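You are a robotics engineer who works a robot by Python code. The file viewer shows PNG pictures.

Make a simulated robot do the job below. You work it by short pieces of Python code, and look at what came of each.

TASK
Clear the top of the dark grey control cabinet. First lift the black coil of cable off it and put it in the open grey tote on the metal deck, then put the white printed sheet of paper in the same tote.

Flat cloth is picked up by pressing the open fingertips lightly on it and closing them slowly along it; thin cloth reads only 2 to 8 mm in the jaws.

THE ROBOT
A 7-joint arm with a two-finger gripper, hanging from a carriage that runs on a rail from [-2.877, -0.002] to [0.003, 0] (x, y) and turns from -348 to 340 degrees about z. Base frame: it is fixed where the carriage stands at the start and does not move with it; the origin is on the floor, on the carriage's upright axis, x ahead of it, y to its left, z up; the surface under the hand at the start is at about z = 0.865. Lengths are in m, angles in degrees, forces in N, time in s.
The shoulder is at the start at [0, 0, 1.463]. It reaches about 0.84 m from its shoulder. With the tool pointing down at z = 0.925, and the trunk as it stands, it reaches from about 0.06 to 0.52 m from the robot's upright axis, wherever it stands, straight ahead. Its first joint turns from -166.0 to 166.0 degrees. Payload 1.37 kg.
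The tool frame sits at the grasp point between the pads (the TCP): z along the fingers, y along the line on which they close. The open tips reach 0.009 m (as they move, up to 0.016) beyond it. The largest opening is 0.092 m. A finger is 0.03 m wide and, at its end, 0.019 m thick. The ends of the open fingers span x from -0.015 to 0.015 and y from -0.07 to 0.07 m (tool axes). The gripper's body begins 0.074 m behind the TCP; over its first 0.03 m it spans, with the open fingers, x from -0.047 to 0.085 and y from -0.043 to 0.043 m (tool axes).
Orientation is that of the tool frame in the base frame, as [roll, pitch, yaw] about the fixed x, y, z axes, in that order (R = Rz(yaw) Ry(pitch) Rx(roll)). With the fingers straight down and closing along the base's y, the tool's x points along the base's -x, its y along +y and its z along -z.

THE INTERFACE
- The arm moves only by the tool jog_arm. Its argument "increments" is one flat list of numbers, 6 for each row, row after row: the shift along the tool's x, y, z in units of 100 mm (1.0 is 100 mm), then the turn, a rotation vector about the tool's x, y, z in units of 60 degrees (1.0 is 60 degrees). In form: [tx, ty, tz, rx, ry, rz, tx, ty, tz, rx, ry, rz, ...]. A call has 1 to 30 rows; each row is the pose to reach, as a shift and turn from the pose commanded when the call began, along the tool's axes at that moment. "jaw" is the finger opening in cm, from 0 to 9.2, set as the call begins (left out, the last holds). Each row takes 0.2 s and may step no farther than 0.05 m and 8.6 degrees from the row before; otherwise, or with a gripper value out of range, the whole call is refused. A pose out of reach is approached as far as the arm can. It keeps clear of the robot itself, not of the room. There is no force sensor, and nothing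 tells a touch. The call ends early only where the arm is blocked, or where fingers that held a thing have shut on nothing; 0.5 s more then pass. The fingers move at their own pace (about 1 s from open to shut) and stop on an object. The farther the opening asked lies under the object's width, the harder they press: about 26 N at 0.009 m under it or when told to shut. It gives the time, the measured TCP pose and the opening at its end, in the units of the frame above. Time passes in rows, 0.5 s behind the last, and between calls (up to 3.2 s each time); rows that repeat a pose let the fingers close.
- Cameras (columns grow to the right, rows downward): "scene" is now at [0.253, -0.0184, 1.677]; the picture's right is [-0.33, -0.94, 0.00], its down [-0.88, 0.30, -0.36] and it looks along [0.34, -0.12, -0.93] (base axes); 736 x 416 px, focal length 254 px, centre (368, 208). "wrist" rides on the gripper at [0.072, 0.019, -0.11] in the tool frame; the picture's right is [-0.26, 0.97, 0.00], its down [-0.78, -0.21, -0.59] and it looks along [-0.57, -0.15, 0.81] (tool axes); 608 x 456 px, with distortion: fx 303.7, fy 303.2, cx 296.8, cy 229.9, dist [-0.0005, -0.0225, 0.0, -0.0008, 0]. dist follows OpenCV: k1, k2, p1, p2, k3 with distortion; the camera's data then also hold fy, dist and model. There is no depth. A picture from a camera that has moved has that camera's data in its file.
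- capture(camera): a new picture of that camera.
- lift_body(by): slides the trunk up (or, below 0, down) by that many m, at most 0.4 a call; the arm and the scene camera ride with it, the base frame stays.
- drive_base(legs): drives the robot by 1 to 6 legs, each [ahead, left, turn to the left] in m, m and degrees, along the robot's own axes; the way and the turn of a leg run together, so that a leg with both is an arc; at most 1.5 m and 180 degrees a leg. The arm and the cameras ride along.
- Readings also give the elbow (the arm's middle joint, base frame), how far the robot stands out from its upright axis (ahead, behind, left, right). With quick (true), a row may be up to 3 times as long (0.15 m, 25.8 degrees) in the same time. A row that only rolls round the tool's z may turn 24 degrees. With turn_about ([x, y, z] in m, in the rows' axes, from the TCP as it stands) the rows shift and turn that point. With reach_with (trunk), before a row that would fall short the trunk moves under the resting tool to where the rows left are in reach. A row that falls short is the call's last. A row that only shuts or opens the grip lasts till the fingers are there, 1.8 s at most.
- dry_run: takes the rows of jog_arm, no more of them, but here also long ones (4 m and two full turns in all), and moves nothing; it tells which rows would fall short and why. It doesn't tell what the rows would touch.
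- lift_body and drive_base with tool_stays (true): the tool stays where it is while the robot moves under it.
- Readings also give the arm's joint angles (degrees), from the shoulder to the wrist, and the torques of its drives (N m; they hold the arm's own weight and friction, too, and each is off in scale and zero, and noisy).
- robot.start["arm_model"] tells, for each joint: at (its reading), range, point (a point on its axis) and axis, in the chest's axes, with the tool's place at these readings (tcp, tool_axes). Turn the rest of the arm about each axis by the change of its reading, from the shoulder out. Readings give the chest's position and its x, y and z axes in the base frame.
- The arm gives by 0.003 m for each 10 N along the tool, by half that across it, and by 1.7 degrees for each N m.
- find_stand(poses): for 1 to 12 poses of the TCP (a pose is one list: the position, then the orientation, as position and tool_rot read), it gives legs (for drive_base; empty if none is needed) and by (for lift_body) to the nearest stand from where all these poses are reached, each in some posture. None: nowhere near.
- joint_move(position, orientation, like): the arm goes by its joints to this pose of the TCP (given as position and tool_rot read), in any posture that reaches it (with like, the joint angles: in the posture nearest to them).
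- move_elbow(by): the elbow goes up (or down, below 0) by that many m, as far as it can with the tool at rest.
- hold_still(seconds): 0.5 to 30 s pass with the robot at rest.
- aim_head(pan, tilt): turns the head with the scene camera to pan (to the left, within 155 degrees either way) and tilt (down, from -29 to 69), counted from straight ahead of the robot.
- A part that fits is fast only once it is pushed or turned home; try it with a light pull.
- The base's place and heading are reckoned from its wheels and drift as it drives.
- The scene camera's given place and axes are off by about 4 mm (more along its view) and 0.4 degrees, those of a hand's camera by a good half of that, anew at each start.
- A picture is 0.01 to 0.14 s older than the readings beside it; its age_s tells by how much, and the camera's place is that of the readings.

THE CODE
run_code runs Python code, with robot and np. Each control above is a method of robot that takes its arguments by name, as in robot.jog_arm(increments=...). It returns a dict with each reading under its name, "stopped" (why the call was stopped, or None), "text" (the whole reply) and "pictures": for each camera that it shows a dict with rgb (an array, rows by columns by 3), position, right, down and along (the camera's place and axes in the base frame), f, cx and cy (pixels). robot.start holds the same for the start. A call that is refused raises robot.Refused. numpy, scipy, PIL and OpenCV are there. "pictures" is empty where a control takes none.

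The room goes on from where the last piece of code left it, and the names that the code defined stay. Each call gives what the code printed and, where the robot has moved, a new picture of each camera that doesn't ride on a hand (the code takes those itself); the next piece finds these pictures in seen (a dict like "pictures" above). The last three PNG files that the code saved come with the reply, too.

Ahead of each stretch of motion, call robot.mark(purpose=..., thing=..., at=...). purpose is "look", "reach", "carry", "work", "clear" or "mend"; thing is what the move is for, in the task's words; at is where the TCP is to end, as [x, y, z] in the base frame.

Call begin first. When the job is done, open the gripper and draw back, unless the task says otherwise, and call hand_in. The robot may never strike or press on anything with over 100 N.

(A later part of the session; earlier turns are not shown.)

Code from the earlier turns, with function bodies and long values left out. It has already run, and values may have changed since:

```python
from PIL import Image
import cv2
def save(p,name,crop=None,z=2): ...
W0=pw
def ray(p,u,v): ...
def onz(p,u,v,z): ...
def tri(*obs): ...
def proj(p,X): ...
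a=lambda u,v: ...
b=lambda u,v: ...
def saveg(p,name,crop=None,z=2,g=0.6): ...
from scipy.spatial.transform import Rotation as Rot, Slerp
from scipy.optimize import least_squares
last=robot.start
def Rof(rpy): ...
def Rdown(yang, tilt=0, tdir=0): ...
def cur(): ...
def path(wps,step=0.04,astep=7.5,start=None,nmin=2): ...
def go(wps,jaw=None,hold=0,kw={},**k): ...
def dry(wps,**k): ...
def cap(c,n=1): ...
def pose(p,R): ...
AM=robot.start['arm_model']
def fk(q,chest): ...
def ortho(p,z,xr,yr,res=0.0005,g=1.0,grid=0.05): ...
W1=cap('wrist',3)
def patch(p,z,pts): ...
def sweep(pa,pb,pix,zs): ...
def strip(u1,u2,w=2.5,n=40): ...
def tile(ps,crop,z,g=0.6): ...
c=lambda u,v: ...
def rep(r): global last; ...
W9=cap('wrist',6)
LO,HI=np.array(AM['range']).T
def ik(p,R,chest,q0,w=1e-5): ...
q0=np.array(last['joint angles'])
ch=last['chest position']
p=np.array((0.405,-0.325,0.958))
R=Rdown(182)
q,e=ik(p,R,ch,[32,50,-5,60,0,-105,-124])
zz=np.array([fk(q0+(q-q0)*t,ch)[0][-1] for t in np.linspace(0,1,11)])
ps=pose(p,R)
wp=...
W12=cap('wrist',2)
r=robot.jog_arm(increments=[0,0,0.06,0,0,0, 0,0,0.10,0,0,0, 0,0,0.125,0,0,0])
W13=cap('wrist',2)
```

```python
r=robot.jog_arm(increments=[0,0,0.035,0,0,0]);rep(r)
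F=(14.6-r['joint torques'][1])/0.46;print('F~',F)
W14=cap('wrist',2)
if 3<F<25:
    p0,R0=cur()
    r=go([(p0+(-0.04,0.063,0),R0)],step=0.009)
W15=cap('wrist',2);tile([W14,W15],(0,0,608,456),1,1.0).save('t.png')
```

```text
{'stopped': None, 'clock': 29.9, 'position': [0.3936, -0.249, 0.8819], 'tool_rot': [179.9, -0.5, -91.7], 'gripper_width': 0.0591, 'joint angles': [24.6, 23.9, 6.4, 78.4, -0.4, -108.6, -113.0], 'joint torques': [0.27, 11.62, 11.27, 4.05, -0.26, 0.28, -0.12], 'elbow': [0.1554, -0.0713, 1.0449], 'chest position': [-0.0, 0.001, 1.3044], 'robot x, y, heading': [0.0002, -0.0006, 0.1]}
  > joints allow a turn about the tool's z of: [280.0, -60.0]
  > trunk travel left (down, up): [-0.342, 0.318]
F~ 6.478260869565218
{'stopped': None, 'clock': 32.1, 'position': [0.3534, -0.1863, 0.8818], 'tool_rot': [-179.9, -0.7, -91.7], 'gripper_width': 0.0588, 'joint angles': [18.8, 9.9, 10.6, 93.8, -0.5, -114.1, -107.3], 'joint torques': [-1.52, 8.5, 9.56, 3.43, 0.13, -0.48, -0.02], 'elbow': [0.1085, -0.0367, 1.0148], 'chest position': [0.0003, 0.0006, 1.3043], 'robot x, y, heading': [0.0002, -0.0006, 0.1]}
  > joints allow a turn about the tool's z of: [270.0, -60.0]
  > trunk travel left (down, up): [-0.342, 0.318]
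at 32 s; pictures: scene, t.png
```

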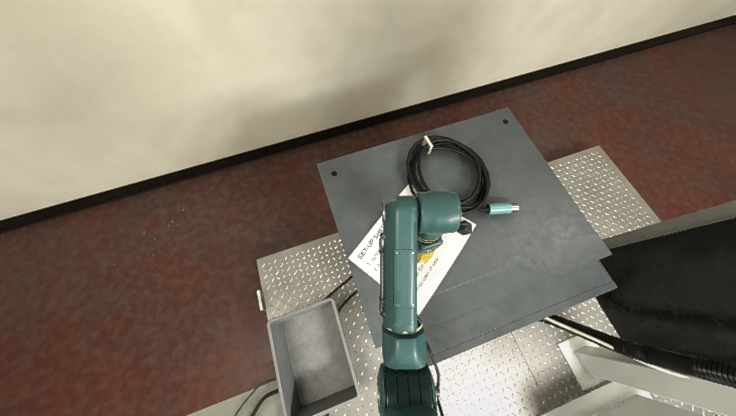

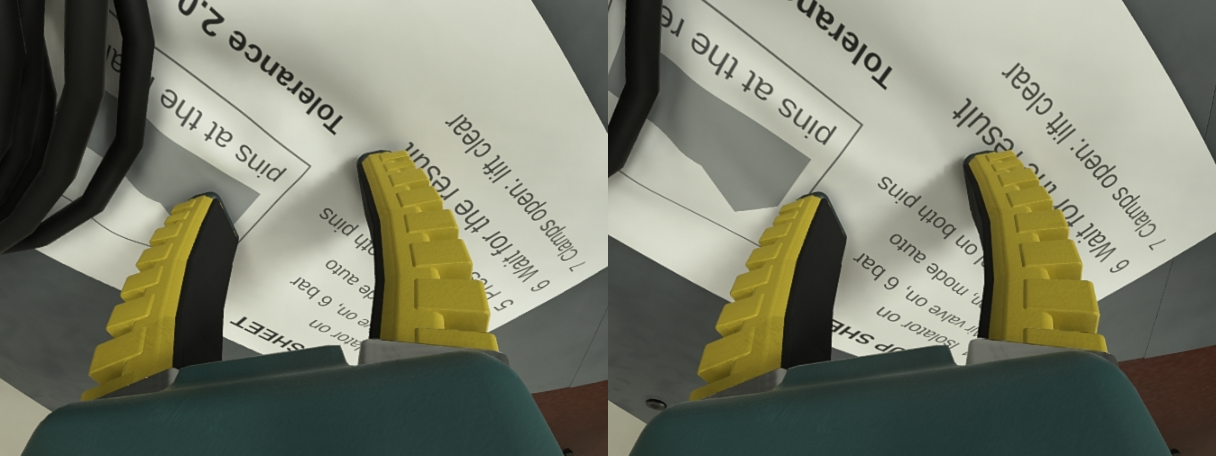

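```python
S7=cap('scene',6)
Image.fromarray(ortho(S7,0.872,(0.15,0.72),(-0.6,0.02),res=0.0006,g=1.0)).save('o.png')
Image.fromarray(np.hstack([ortho(W14,0.871,(0.3,0.6),(-0.36,-0.05),res=0.0005),ortho(W15,0.871,(0.3,0.6),(-0.36,-0.05),res=0.0005)])).save('o2.png')
```

```text
at 34 s; pictures: o.png, o2.png
```

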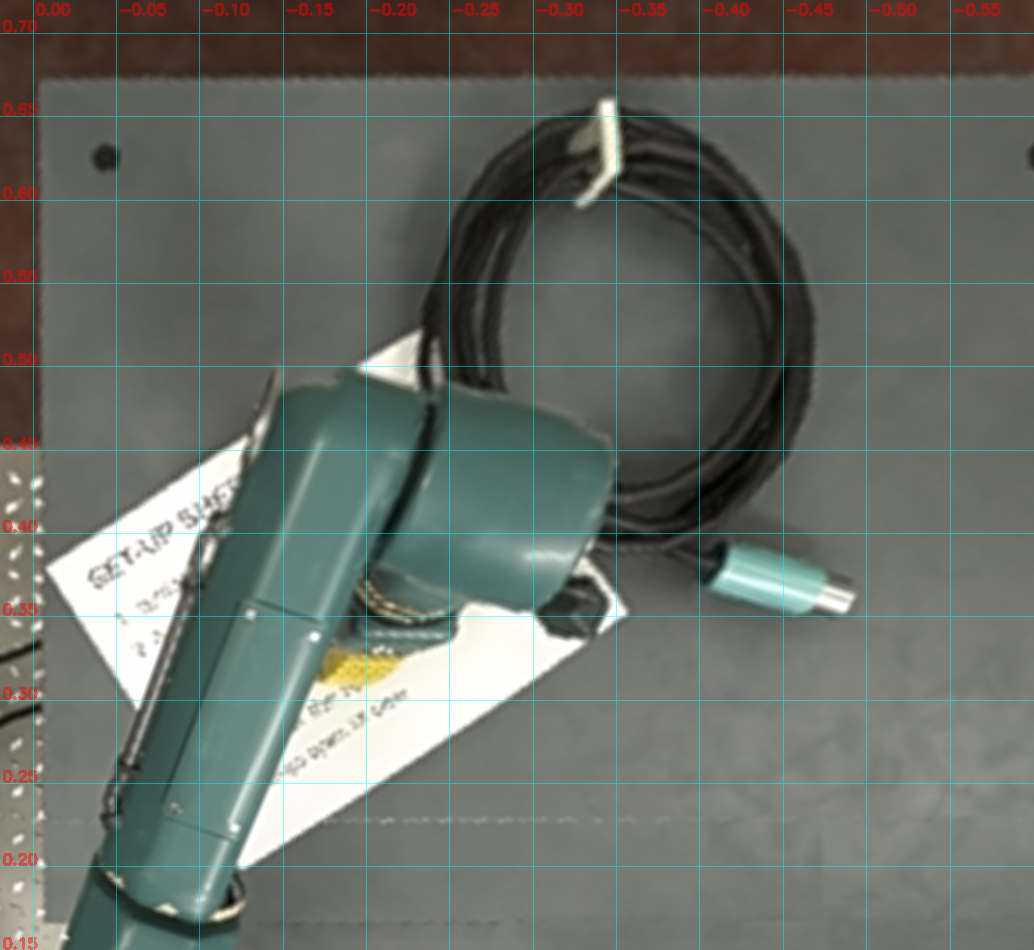

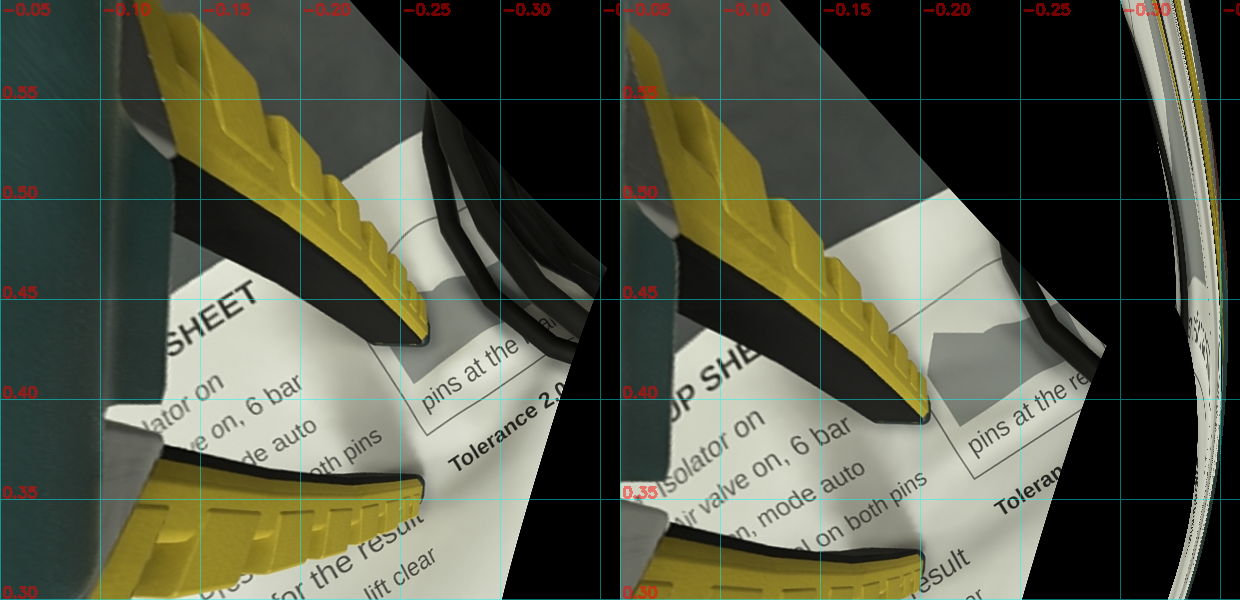

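```python
p0,R0=cur()
camT=dict(W15);camT['position']=R0.inv().apply(W15['position']-p0)
for k in('right','down','along'): camT[k]=R0.inv().apply(W15[k])
print(camT['position'])
def prof(W,xp=0.015,res=0.0003):
    ys=np.arange(-0.08,0.08,res);zs=np.arange(-0.07,0.03,res)
    Z,Y=np.meshgrid(zs,ys,indexing='ij');P=np.stack([np.full_like(Y,xp),Y,Z],-1).reshape(-1,3)
    uv=proj(camT,P).astype(np.float32);im=cv2.remap((255*(W['rgb']/255.)**.7).astype(np.uint8),uv[0].reshape(Y.shape),uv[1].reshape(Y.shape),cv2.INTER_CUBIC)
    o=im.copy()
    for y in np.arange(-0.08,0.08,0.01):
        c=int(round((y+0.08)/res));cv2.line(o,(c,0),(c,999),(0,255,255),1);cv2.putText(o,'%d'%round(y*100),(c+1,12),0,0.4,(255,0,0),1)
    for z in np.arange(-0.07,0.03,0.01):
        c=int(round((z+0.07)/res));cv2.line(o,(0,c),(999,c),(0,255,255),1);cv2.putText(o,'%d'%round(z*100),(1,c-1),0,0.4,(255,0,0),1)
    return cv2.addWeighted(im,.5,o,.5,0)
Image.fromarray(np.vstack([np.hstack([prof(W0),prof(W1)]),np.hstack([prof(W12),prof(W9)])])).resize((1600,1000),Image.LANCZOS).save('p.png')
```

```text
[ 0.0719  0.0177 -0.1107]
at 34 s; pictures: p.png
```

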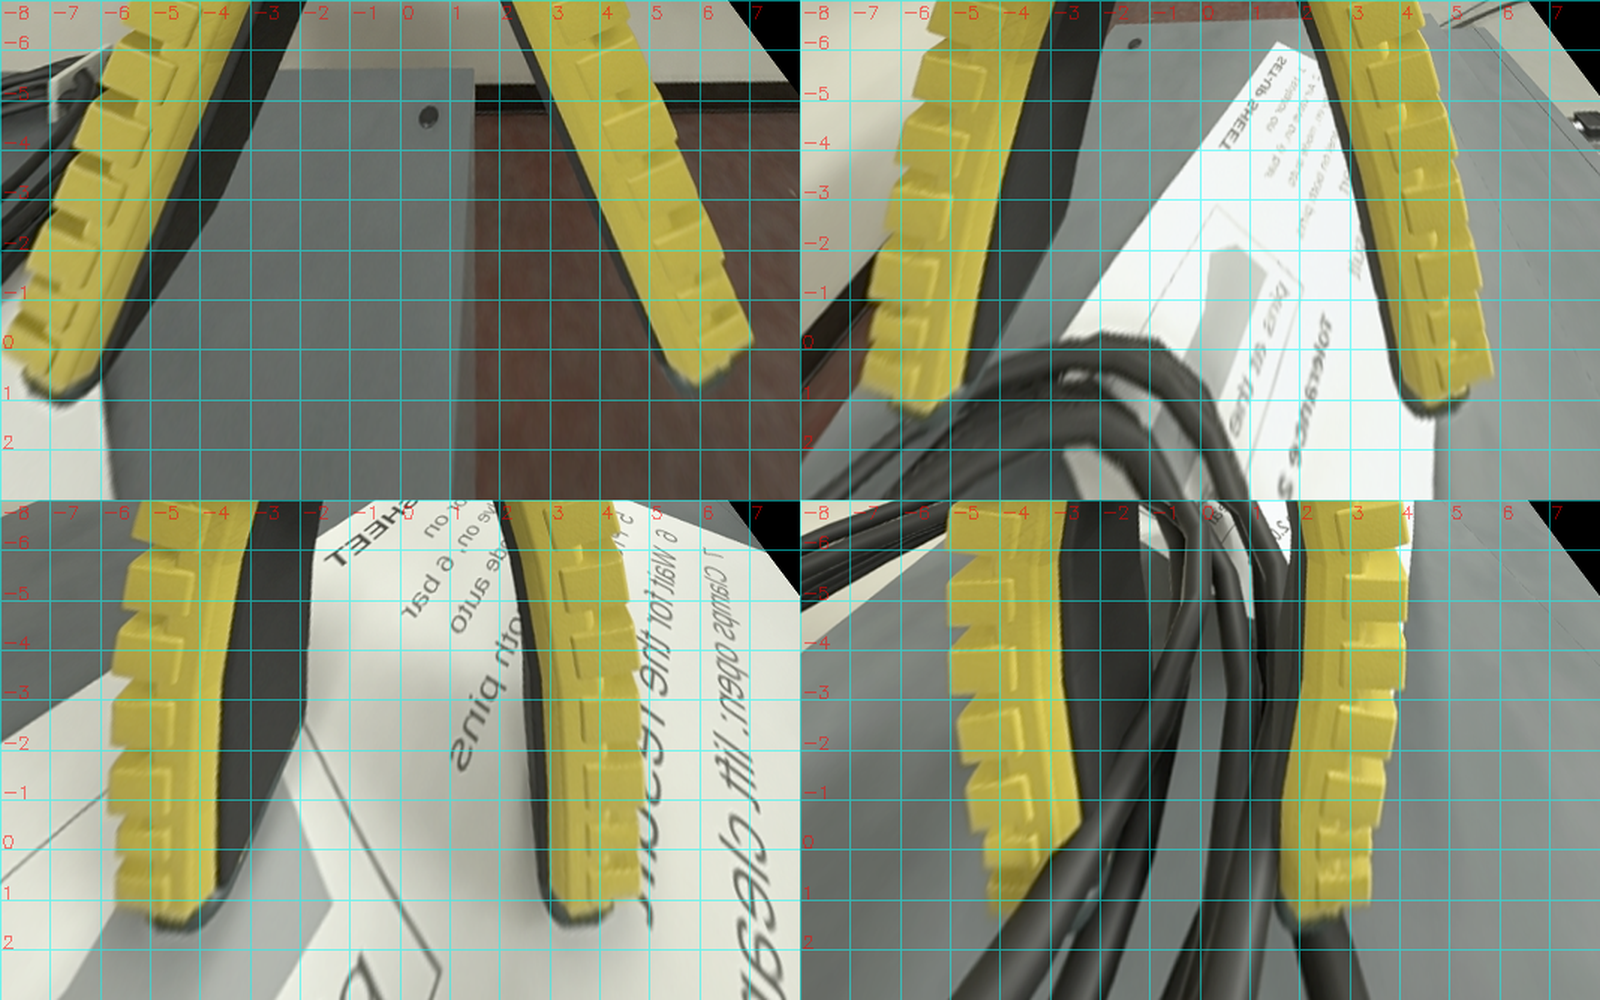

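```python
CMD=(np.array((0.353,-0.185,0.878)),Rdown(178))
def goc(wps,**k):
    global CMD
    r=go(wps,start=CMD,**k)
    if r['stopped'] or 'out of reach' in r['text']: CMD=cur();print('!! short')
    else: CMD=(np.array(wps[-1][0],float),wps[-1][1])
    return r
def tip(w): 
    W=[0,0.027,0.059,0.075,0.0915]
    return np.array([0,np.interp(w,W,[0.007,0.02,0.036,0.045,0.058]),np.interp(w,W,[0.012,0.0155,0.016,0.014,0.009])])
Rs=Rdown(126,8,-54)
d=np.array([np.cos(np.radians(126)),np.sin(np.radians(126)),0])
H=np.array([0.516,-0.348,0.866])+d*(0.117+0.006+0.033+0.017)
def spread(w,pen): return (H-Rs.apply(tip(w))-(0,0,pen),Rs)
print(H,spread(0.02,0)[0],spread(0.08,0)[0],spread(0.02,0)[0]+Rs.apply(tip(0.02)*(1,-1,1)))
wp=[((0.358,-0.188,0.896),Rdown(175,1,-54)),((0.40,-0.205,0.902),Rdown(140,6,-54)),spread(0.02,-0.008)]
dry(wp+[spread(0.02,0.005),spread(0.08,0.005)],start=CMD,step=0.02)
r=goc(wp[:1],step=0.02)
r=goc(wp[1:],step=0.02,jaw=2.0)
W16=cap('wrist',2);saveg(W16,'w.png',g=0.8)
```

```text
[ 0.4143 -0.208   0.866 ] [ 0.4228 -0.2197  0.8828] [ 0.4418 -0.2458  0.8852] [ 0.4337 -0.2347  0.8706]
10 rows every row is in reach
{'stopped': None, 'clock': 34.7, 'position': [0.3582, -0.1869, 0.8964], 'tool_rot': [-179.5, -0.9, -95.0], 'gripper_width': 0.0588, 'joint angles': [18.5, 10.8, 11.8, 94.1, -0.9, -116.0, -103.8], 'joint torques': [0.23, 11.17, 12.23, 5.08, -0.51, -0.03, -0.12], 'elbow': [0.1141, -0.0392, 1.0199], 'chest position': [-0.0, 0.001, 1.3042], 'robot x, y, heading': [0.0002, -0.0006, 0.1]}
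  > joints allow a turn about the tool's z of: [270.0, -60.0]
  > trunk travel left (down, up): [-0.342, 0.318]
{'stopped': None, 'clock': 36.6, 'position': [0.4227, -0.218, 0.892], 'tool_rot': [-172.1, -0.2, -144.4], 'gripper_width': 0.0212, 'joint angles': [17.7, 20.7, 8.7, 81.0, -5.1, -104.1, -54.8], 'joint torques': [-0.41, 13.81, 13.04, 5.47, -0.7, 0.32, -0.17], 'elbow': [0.1556, -0.0492, 1.041], 'chest position': [-0.0002, 0.0011, 1.3043], 'robot x, y, heading': [0.0002, -0.0006, 0.1]}
  > joints allow a turn about the tool's z of: [220.0, -110.0]
  > trunk travel left (down, up): [-0.342, 0.318]
at 37 s; pictures: scene, w.png
```

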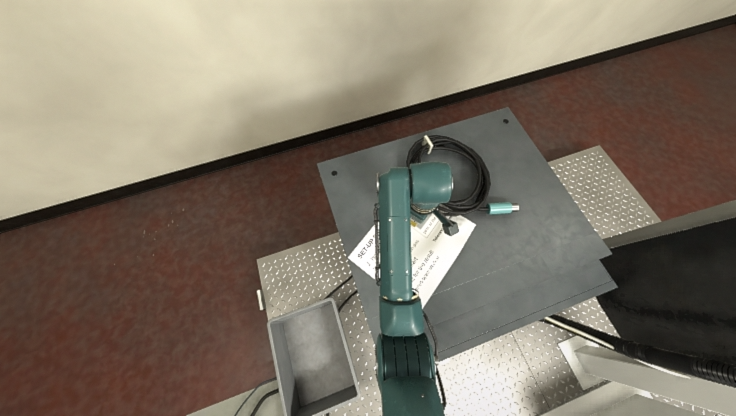

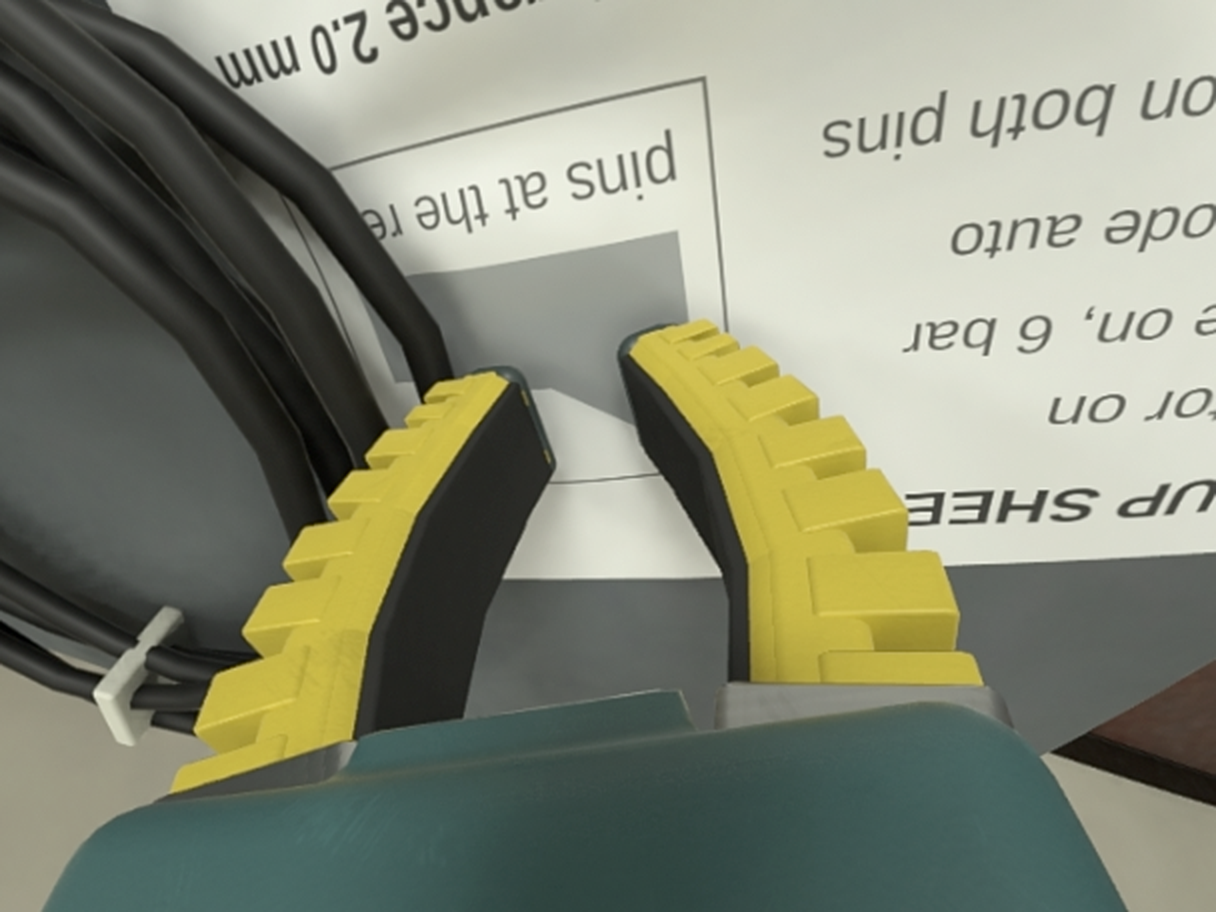

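```python
robot.mark(purpose='mend',thing='black coil of cable',at=[float(x) for x in spread(0.08,0)[0]])
r=goc([spread(0.021,0.006)],step=0.006)
Ws=[cap('wrist')]
for w in (0.036,0.051):
    r=goc([spread(w,0.006)],step=0.02,nmin=1,jaw=w*100);Ws.append(cap('wrist'))
    if r['stopped']: break
tile(Ws,(0,0,500,380),1,0.8).save('t.png')
```

```text
{'stopped': None, 'clock': 37.5, 'position': [0.4245, -0.2195, 0.8815], 'tool_rot': [-172.0, -0.1, -144.3], 'gripper_width': 0.0217, 'joint angles': [17.8, 20.6, 8.1, 80.1, -5.0, -102.3, -54.8], 'joint torques': [-0.04, 11.77, 10.25, 3.44, -0.15, 0.55, -0.1], 'elbow': [0.1534, -0.0491, 1.0352], 'chest position': [-0.0001, 0.001, 1.3045], 'robot x, y, heading': [0.0002, -0.0006, 0.1]}
  > joints allow a turn about the tool's z of: [220.0, -110.0]
  > trunk travel left (down, up): [-0.342, 0.318]
{'stopped': None, 'clock': 38.4, 'position': [0.4274, -0.2254, 0.8829], 'tool_rot': [-172.1, 0.0, -144.1], 'gripper_width': 0.0358, 'joint angles': [18.4, 22.1, 7.8, 78.5, -4.7, -101.9, -55.4], 'joint torques': [0.25, 11.72, 10.92, 4.11, -0.32, 0.45, 0.01], 'elbow': [0.1591, -0.0538, 1.0415], 'chest position': [0.0001, 0.001, 1.3043], 'robot x, y, heading': [0.0002, -0.0006, 0.1]}
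  > joints allow a turn about the tool's z of: [220.0, -110.0]
  > trunk travel left (down, up): [-0.342, 0.318]
{'stopped': None, 'clock': 39.3, 'position': [0.4349, -0.2305, 0.8842], 'tool_rot': [-172.2, 0.1, -143.7], 'gripper_width': 0.0503, 'joint angles': [18.8, 23.8, 7.4, 76.5, -4.6, -101.3, -56.3], 'joint torques': [0.74, 10.85, 10.2, 3.13, -0.75, 0.23, 0.14], 'elbow': [0.1615, -0.055, 1.0451], 'chest position': [0.0003, 0.0011, 1.3043], 'robot x, y, heading': [0.0002, -0.0006, 0.1]}
  > joints allow a turn about the tool's z of: [220.0, -110.0]
  > trunk travel left (down, up): [-0.342, 0.318]
at 39 s; pictures: scene, t.png
```

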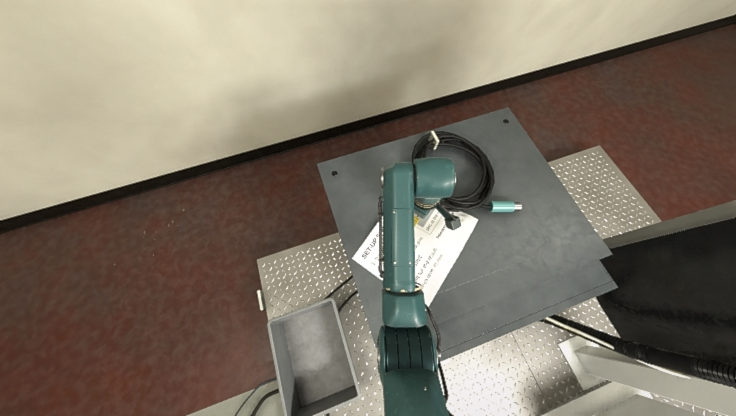

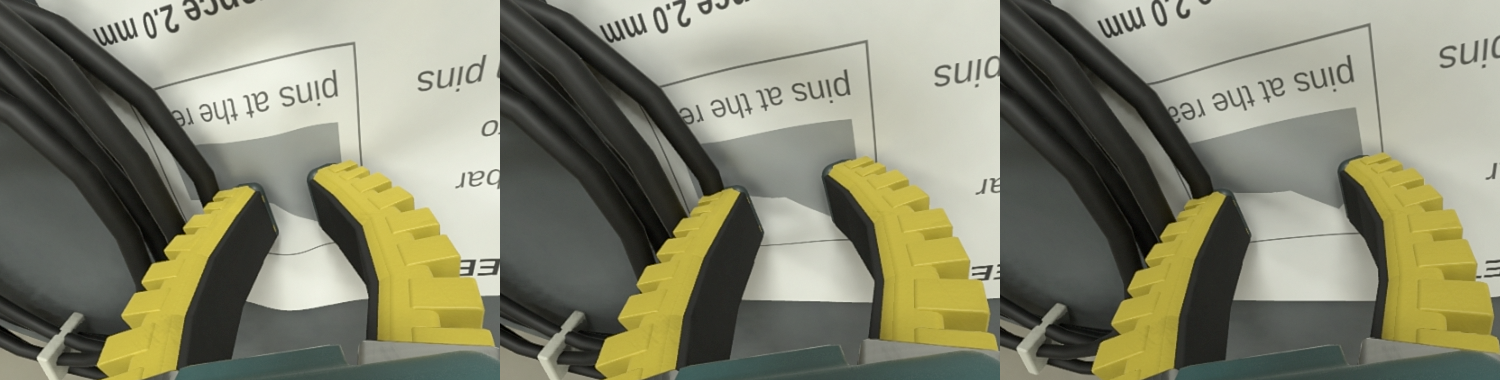

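```python
W17=cap('wrist',4);saveg(W17,'w.png',g=0.8)
Image.fromarray(np.hstack([ortho(W,0.868,(0.35,0.6),(-0.38,-0.13),res=0.0005) for W in (W16,Ws[1],W17)])).save('o2.png')
S8=cap('scene',6)
Image.fromarray(ortho(S8,0.872,(0.15,0.72),(-0.6,0.02),res=0.0006,g=1.0)).save('o.png')
```

```text
at 39 s; pictures: w.png, o2.png, o.png
```

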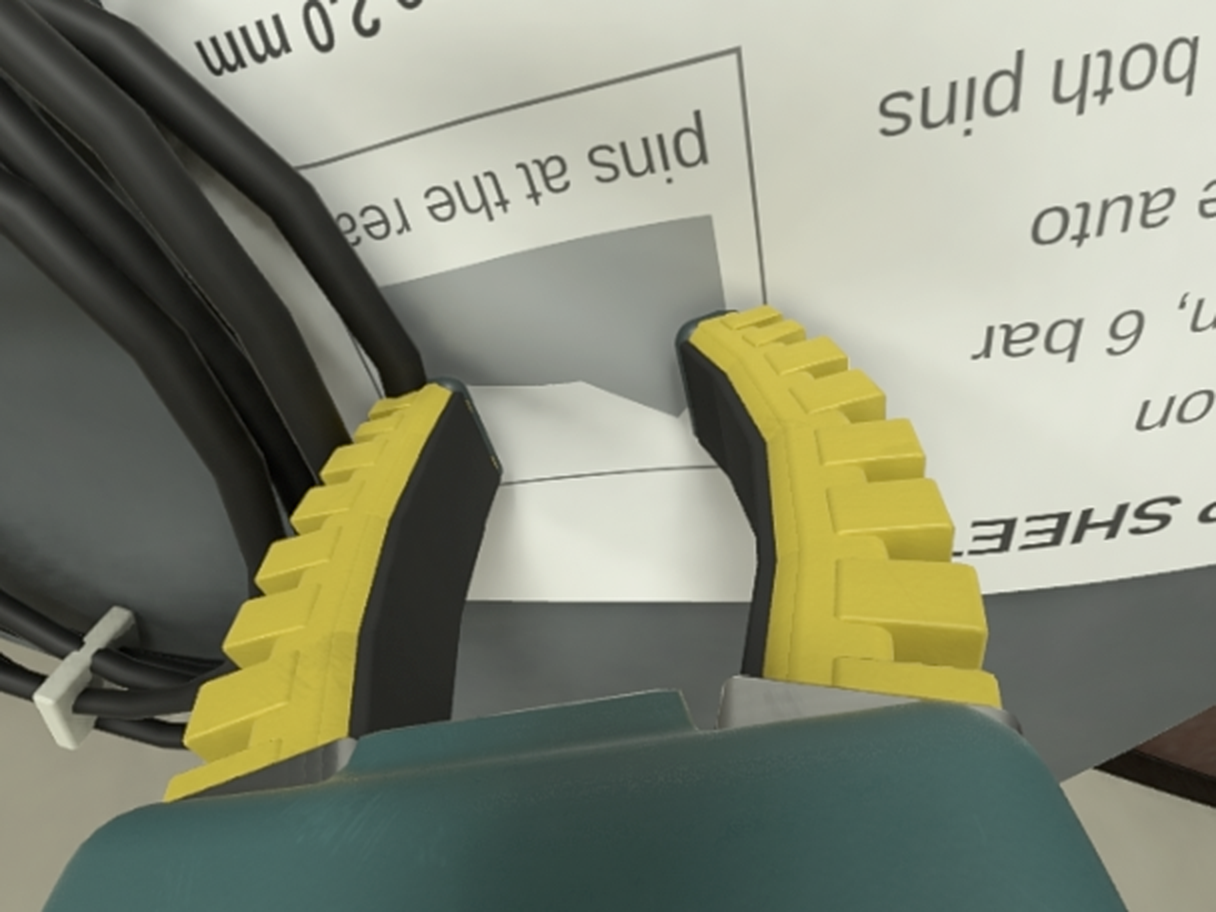

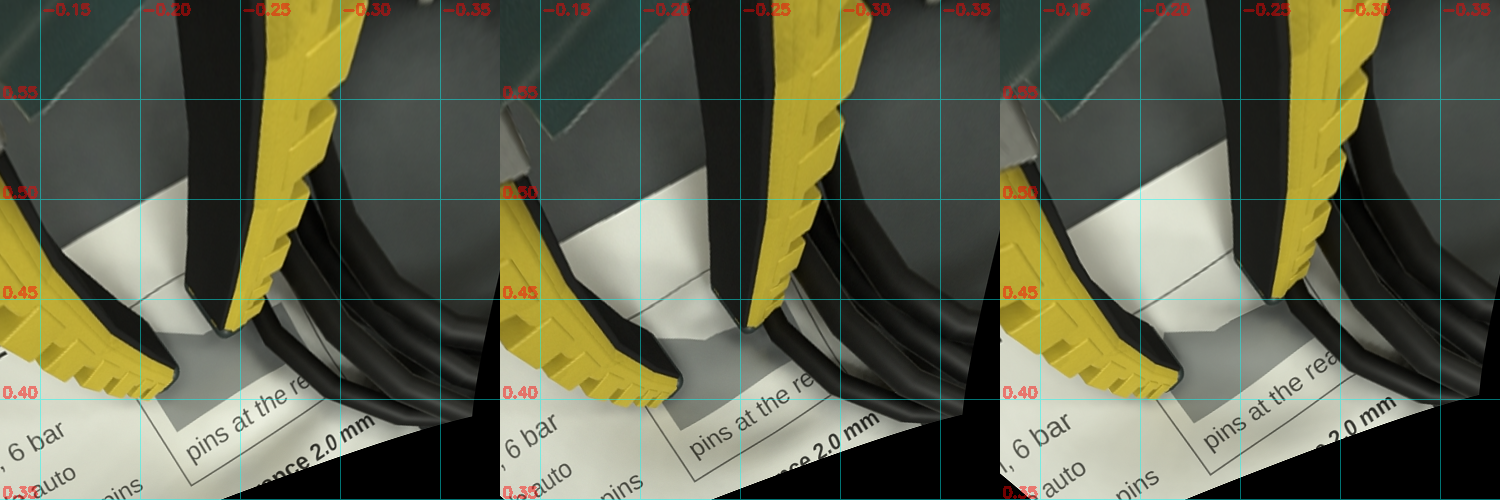

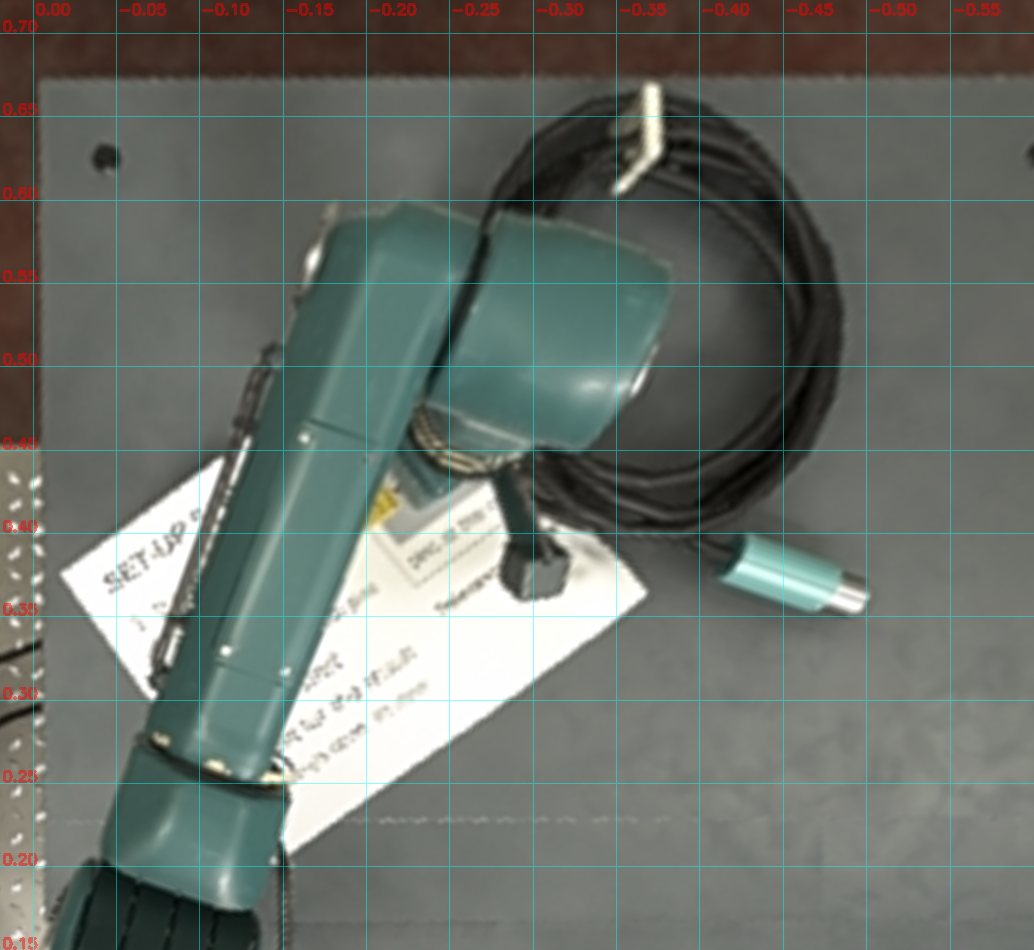

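```python
r=goc([spread(0.051,0.011)],step=0.02,nmin=1)
Ws=[cap('wrist')]
for w in (0.066,0.079):
    if r['stopped']: break
    r=goc([spread(w,0.011)],step=0.02,nmin=1,jaw=w*100);Ws.append(cap('wrist'))
tile(Ws,(0,0,500,380),1,0.8).save('t.png')
Image.fromarray(np.hstack([ortho(W,0.868,(0.35,0.6),(-0.38,-0.13),res=0.0005) for W in Ws])).save('o2.png')
S9=cap('scene',6)
Image.fromarray(ortho(S9,0.872,(0.15,0.72),(-0.6,0.02),res=0.0006,g=1.0)).save('o.png')
```

```text
{'stopped': None, 'clock': 40.0, 'position': [0.4337, -0.2306, 0.8829], 'tool_rot': [-172.5, -0.1, -143.7], 'gripper_width': 0.0513, 'joint angles': [18.9, 24.0, 7.3, 76.1, -4.4, -101.3, -56.3], 'joint torques': [1.75, 9.85, 8.23, 2.06, -0.55, 0.94, 0.11], 'elbow': [0.1677, -0.0578, 1.0473], 'chest position': [0.0003, 0.0013, 1.3044], 'robot x, y, heading': [0.0002, -0.0006, 0.1]}
  > joints allow a turn about the tool's z of: [220.0, -110.0]
  > trunk travel left (down, up): [-0.342, 0.318]
{'stopped': None, 'clock': 40.7, 'position': [0.44, -0.2361, 0.8837], 'tool_rot': [-172.3, -0.1, -143.7], 'gripper_width': 0.0656, 'joint angles': [19.5, 25.7, 6.9, 74.1, -4.4, -100.3, -56.9], 'joint torques': [1.71, 9.67, 8.55, 2.1, -0.62, 0.08, 0.28], 'elbow': [0.1698, -0.0611, 1.0493], 'chest position': [-0.0003, 0.0001, 1.3027], 'robot x, y, heading': [0.0003, -0.0006, 0.1]}
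  > joints allow a turn about the tool's z of: [220.0, -110.0]
  > trunk travel left (down, up): [-0.342, 0.318]
{'stopped': None, 'clock': 41.5, 'position': [0.446, -0.2441, 0.883], 'tool_rot': [-172.7, -0.1, -143.2], 'gripper_width': 0.0782, 'joint angles': [20.1, 28.0, 6.1, 71.2, -4.1, -99.4, -57.8], 'joint torques': [1.71, 8.73, 7.37, 1.18, -0.67, -0.16, 0.35], 'elbow': [0.1772, -0.0629, 1.058], 'chest position': [-0.0001, -0.0, 1.3027], 'robot x, y, heading': [0.0003, -0.0006, 0.1]}
  > joints allow a turn about the tool's z of: [230.0, -110.0]
  > trunk travel left (down, up): [-0.342, 0.318]
at 42 s; pictures: scene, t.png, o2.png, o.png
```

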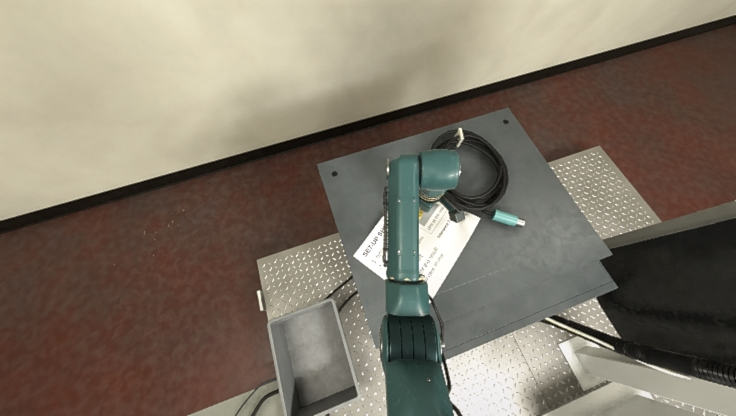

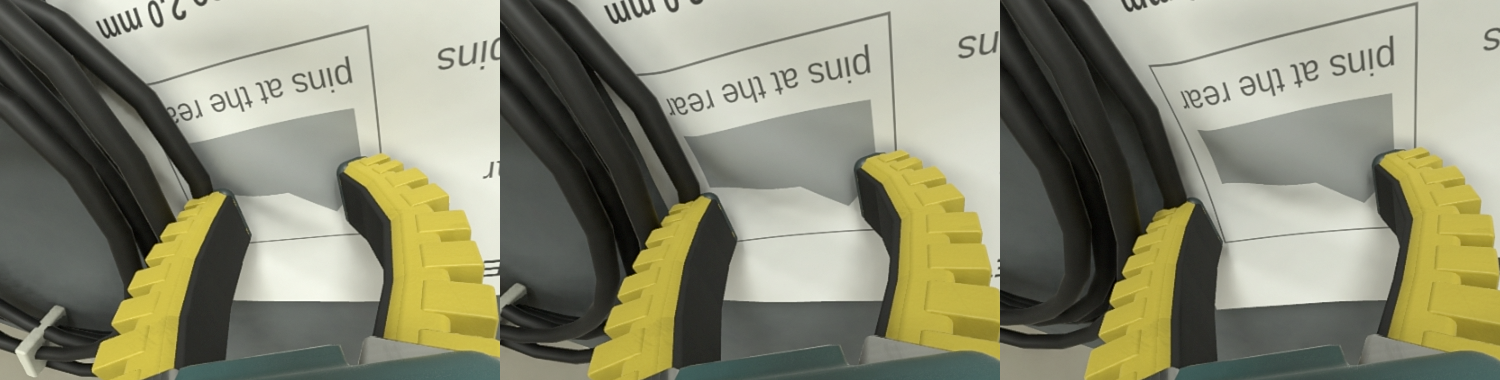

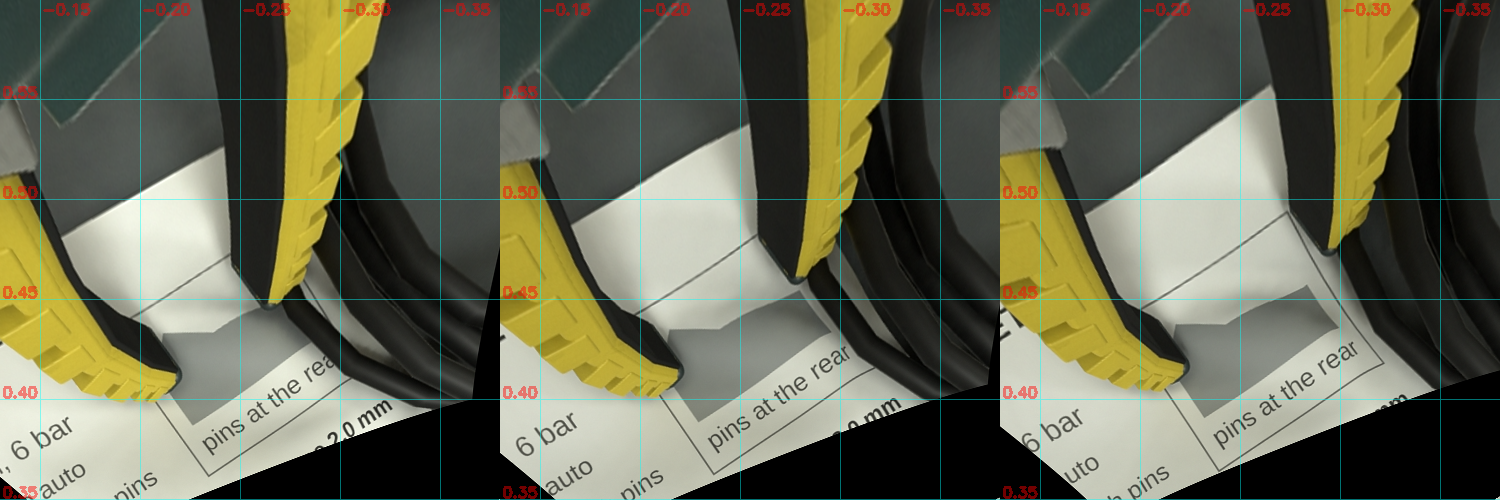

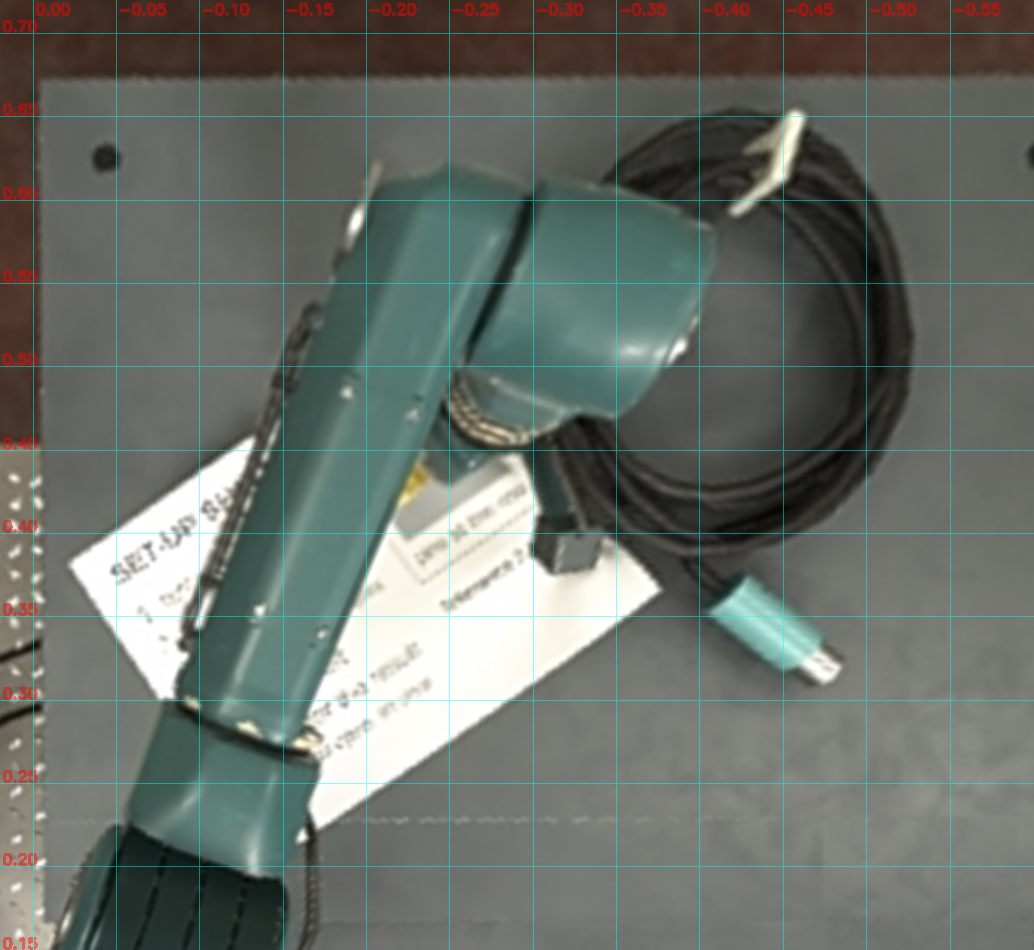

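```python
p=CMD[0]
r=goc([(p+(-0.002,0.003,0.018),Rs),((0.425,-0.256,0.915),Rs),((0.39,-0.287,0.925),Rdown(135,8,-45))],step=0.02)
W18=cap('wrist',4);saveg(W18,'w.png',g=0.8)
Image.fromarray(ortho(W18,0.868,(0.3,0.6),(-0.48,-0.18),res=0.0003,g=0.7)).save('o2.png')
S10=cap('scene',6)
Image.fromarray(ortho(S10,0.872,(0.15,0.72),(-0.6,0.02),res=0.0006,g=1.0)).save('o.png')
```

```text
{'stopped': None, 'clock': 43.2, 'position': [0.39, -0.2868, 0.9261], 'tool_rot': [-172.0, 0.0, -135.0], 'gripper_width': 0.079, 'joint angles': [28.0, 21.5, 12.4, 82.3, -2.5, -108.7, -74.0], 'joint torques': [0.22, 13.64, 13.37, 5.3, -0.62, 0.14, -0.21], 'elbow': [0.1531, -0.0812, 1.0451], 'chest position': [-0.0009, 0.0008, 1.3033], 'robot x, y, heading': [0.0002, -0.0006, 0.1]}
  > joints allow a turn about the tool's z of: [240.0, -90.0]
  > trunk travel left (down, up): [-0.342, 0.318]
at 43 s; pictures: scene, w.png, o2.png, o.png
```

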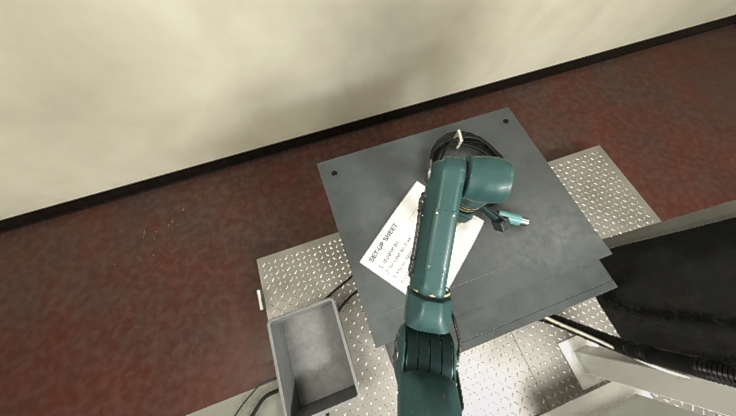

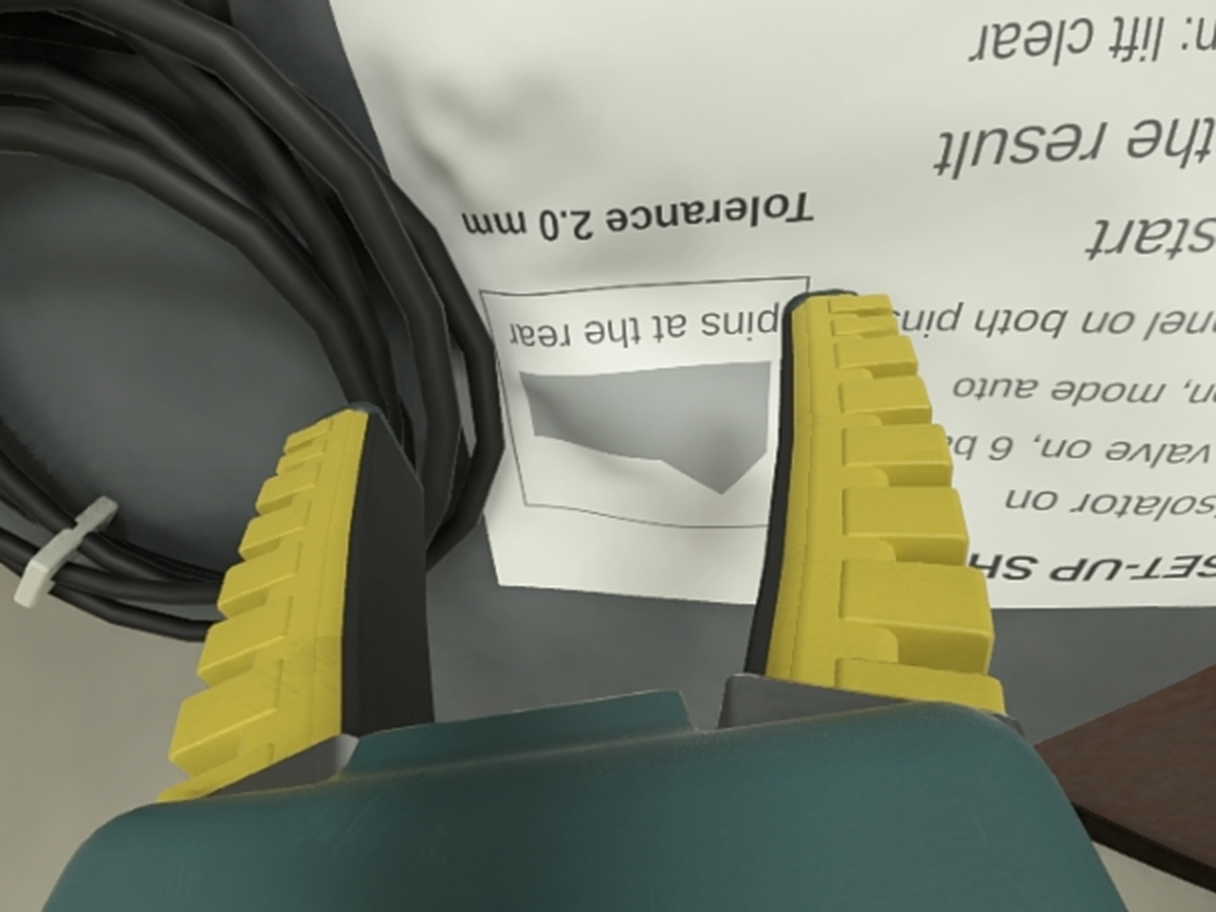

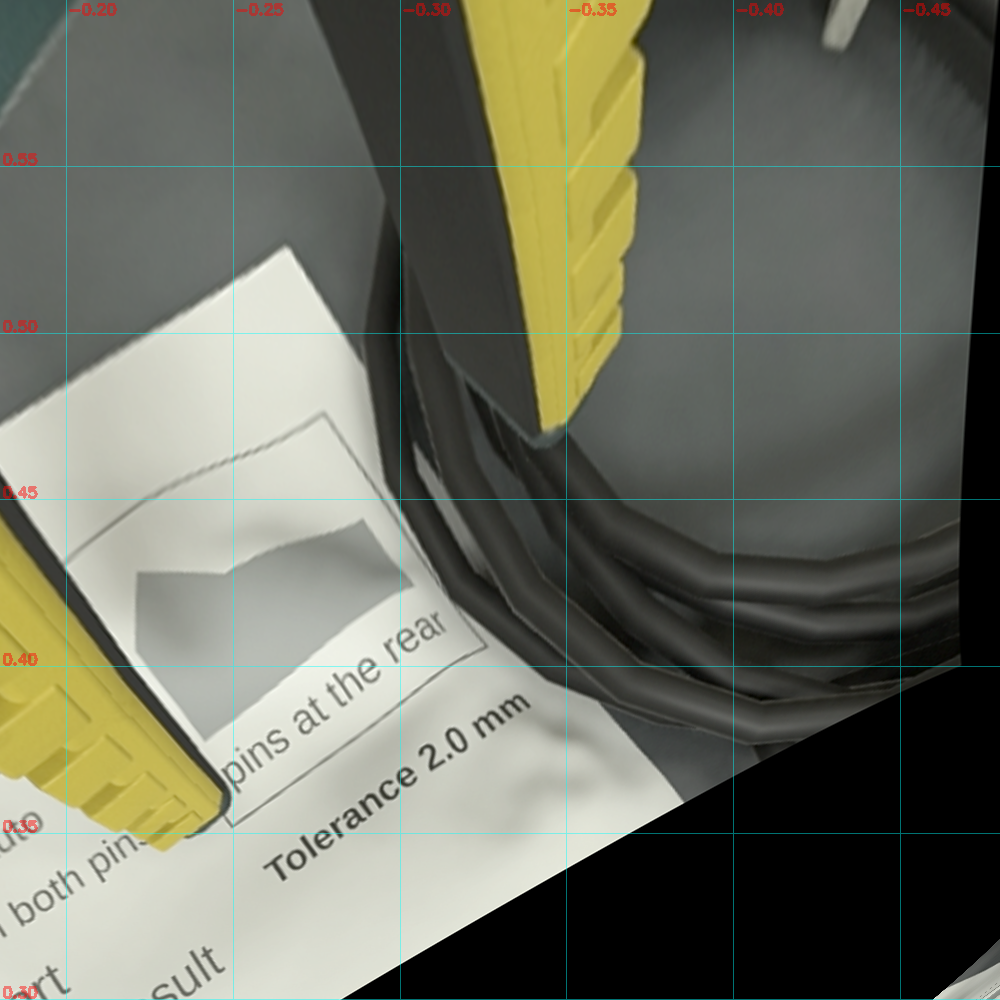

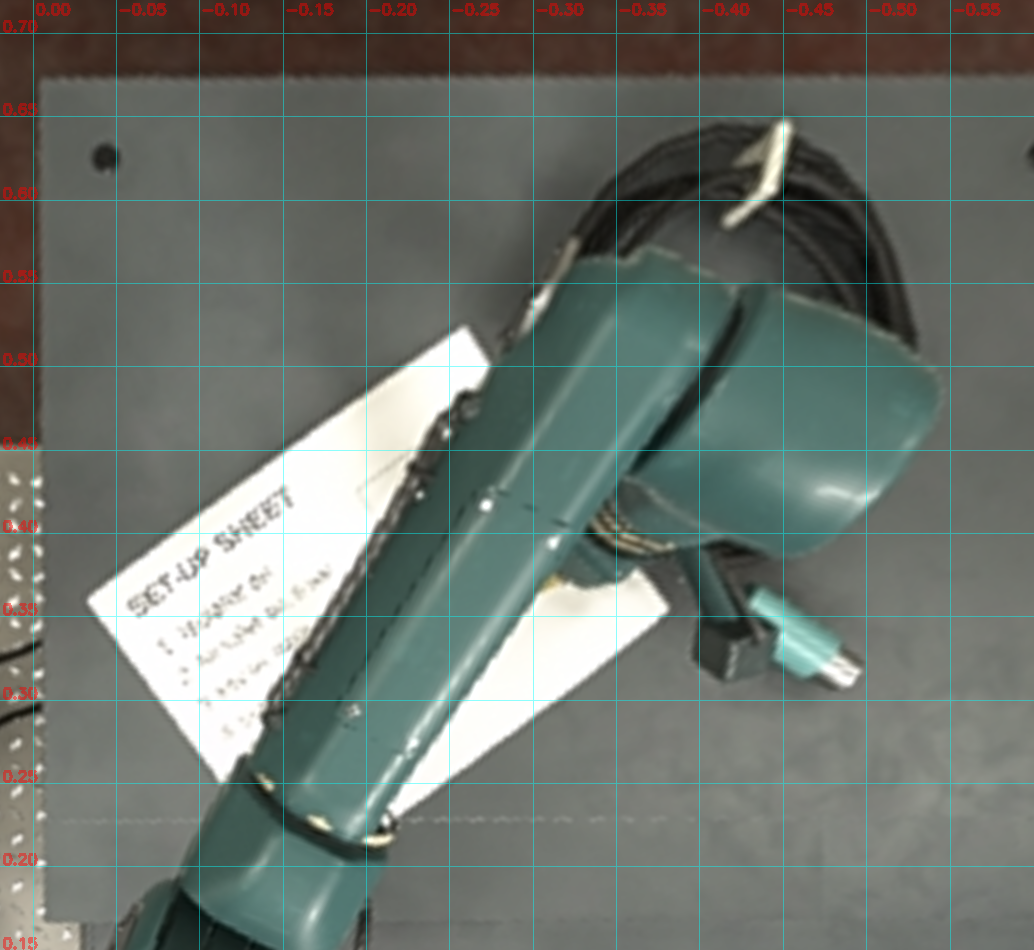

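```python
for z in (0.88,0.9): print([onz(W18,*b(*uv),z)[:2] for uv in [(485,330),(440,235),(385,180)]])
Rs=Rdown(135,8,-45);d=np.array([np.cos(np.radians(138)),np.sin(np.radians(138)),0])
H=np.array([0.508,-0.412,0.866])+d*(0.122+0.056)
robot.mark(purpose='mend',thing='black coil of cable',at=[float(x) for x in spread(0.06,0)[0]])
r=goc([spread(0.021,-0.036)],step=0.004,jaw=2.0,nmin=3)
r=goc([spread(0.021,0.009)],step=0.012)
Ws=[cap('wrist')]
for w in (0.036,0.051,0.066):
    if r['stopped']: break
    r=goc([spread(w,0.010)],step=0.02,nmin=1,jaw=w*100);Ws.append(cap('wrist'))
tile(Ws[1:],(0,0,500,380),1,0.8).save('t.png')
Image.fromarray(np.hstack([ortho(W,0.868,(0.3,0.55),(-0.45,-0.2),res=0.0005) for W in Ws[1:]])).save('o2.png')
```

```text
[array([ 0.4097, -0.3191]), array([ 0.3911, -0.3402]), array([ 0.3857, -0.3573])]
[array([ 0.3976, -0.3182]), array([ 0.3814, -0.3366]), array([ 0.3767, -0.3515])]
{'stopped': None, 'clock': 44.5, 'position': [0.3864, -0.3022, 0.9217], 'tool_rot': [-172.1, -0.1, -135.0], 'gripper_width': 0.0207, 'joint angles': [30.0, 23.0, 11.5, 79.9, -2.2, -107.0, -75.8], 'joint torques': [-0.25, 14.18, 13.47, 5.65, -0.62, 0.34, -0.14], 'elbow': [0.1534, -0.0889, 1.0511], 'chest position': [-0.001, 0.0008, 1.3033], 'robot x, y, heading': [0.0002, -0.0006, 0.1]}
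  > joints allow a turn about the tool's z of: [240.0, -90.0]
  > trunk travel left (down, up): [-0.342, 0.318]
{'stopped': None, 'clock': 46.0, 'position': [0.3872, -0.3046, 0.8852], 'tool_rot': [-170.7, -0.4, -135.1], 'gripper_width': 0.0213, 'joint angles': [29.8, 21.6, 9.2, 77.6, -2.7, -99.5, -75.2], 'joint torques': [-1.69, 7.27, 7.26, 1.18, 0.98, 0.01, -0.12], 'elbow': [0.1421, -0.0846, 1.0404], 'chest position': [-0.0004, -0.0008, 1.3028], 'robot x, y, heading': [0.0002, -0.0006, 0.1]}
  > joints allow a turn about the tool's z of: [240.0, -90.0]
  > trunk travel left (down, up): [-0.342, 0.318]
{'stopped': None, 'clock': 46.7, 'position': [0.3921, -0.3103, 0.8827], 'tool_rot': [-171.5, -0.5, -135.5], 'gripper_width': 0.0366, 'joint angles': [30.1, 23.8, 8.6, 75.0, -2.7, -99.4, -75.3], 'joint torques': [0.04, 10.57, 8.64, 2.34, 0.29, 0.46, -0.19], 'elbow': [0.1522, -0.0886, 1.0468], 'chest position': [-0.0003, -0.0004, 1.3026], 'robot x, y, heading': [0.0002, -0.0006, 0.1]}
  > joints allow a turn about the tool's z of: [240.0, -90.0]
  > trunk travel left (down, up): [-0.342, 0.318]
{'stopped': None, 'clock': 47.6, 'position': [0.3967, -0.3143, 0.8836], 'tool_rot': [-172.5, -0.1, -135.3], 'gripper_width': 0.0516, 'joint angles': [30.6, 26.1, 8.0, 72.4, -2.0, -99.2, -75.9], 'joint torques': [0.85, 10.2, 8.58, 2.22, -0.21, 0.58, -0.15], 'elbow': [0.1613, -0.0939, 1.0527], 'chest position': [0.0011, -0.0, 1.3016], 'robot x, y, heading': [0.0002, -0.0006, 0.1]}
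  > joints allow a turn about the tool's z of: [240.0, -90.0]
  > trunk travel left (down, up): [-0.342, 0.318]
{'stopped': None, 'clock': 48.4, 'position': [0.4035, -0.3199, 0.8845], 'tool_rot': [-172.4, -0.2, -135.4], 'gripper_width': 0.0658, 'joint angles': [30.8, 28.0, 7.5, 70.1, -2.1, -98.3, -75.9], 'joint torques': [-0.44, 9.84, 8.71, 2.45, 0.05, 0.59, -0.18], 'elbow': [0.1674, -0.0992, 1.0603], 'chest position': [0.0011, -0.0003, 1.3016], 'robot x, y, heading': [0.0002, -0.0006, 0.1]}
  > joints allow a turn about the tool's z of: [240.0, -90.0]
  > trunk travel left (down, up): [-0.342, 0.318]
at 48 s; pictures: scene, t.png, o2.png
```

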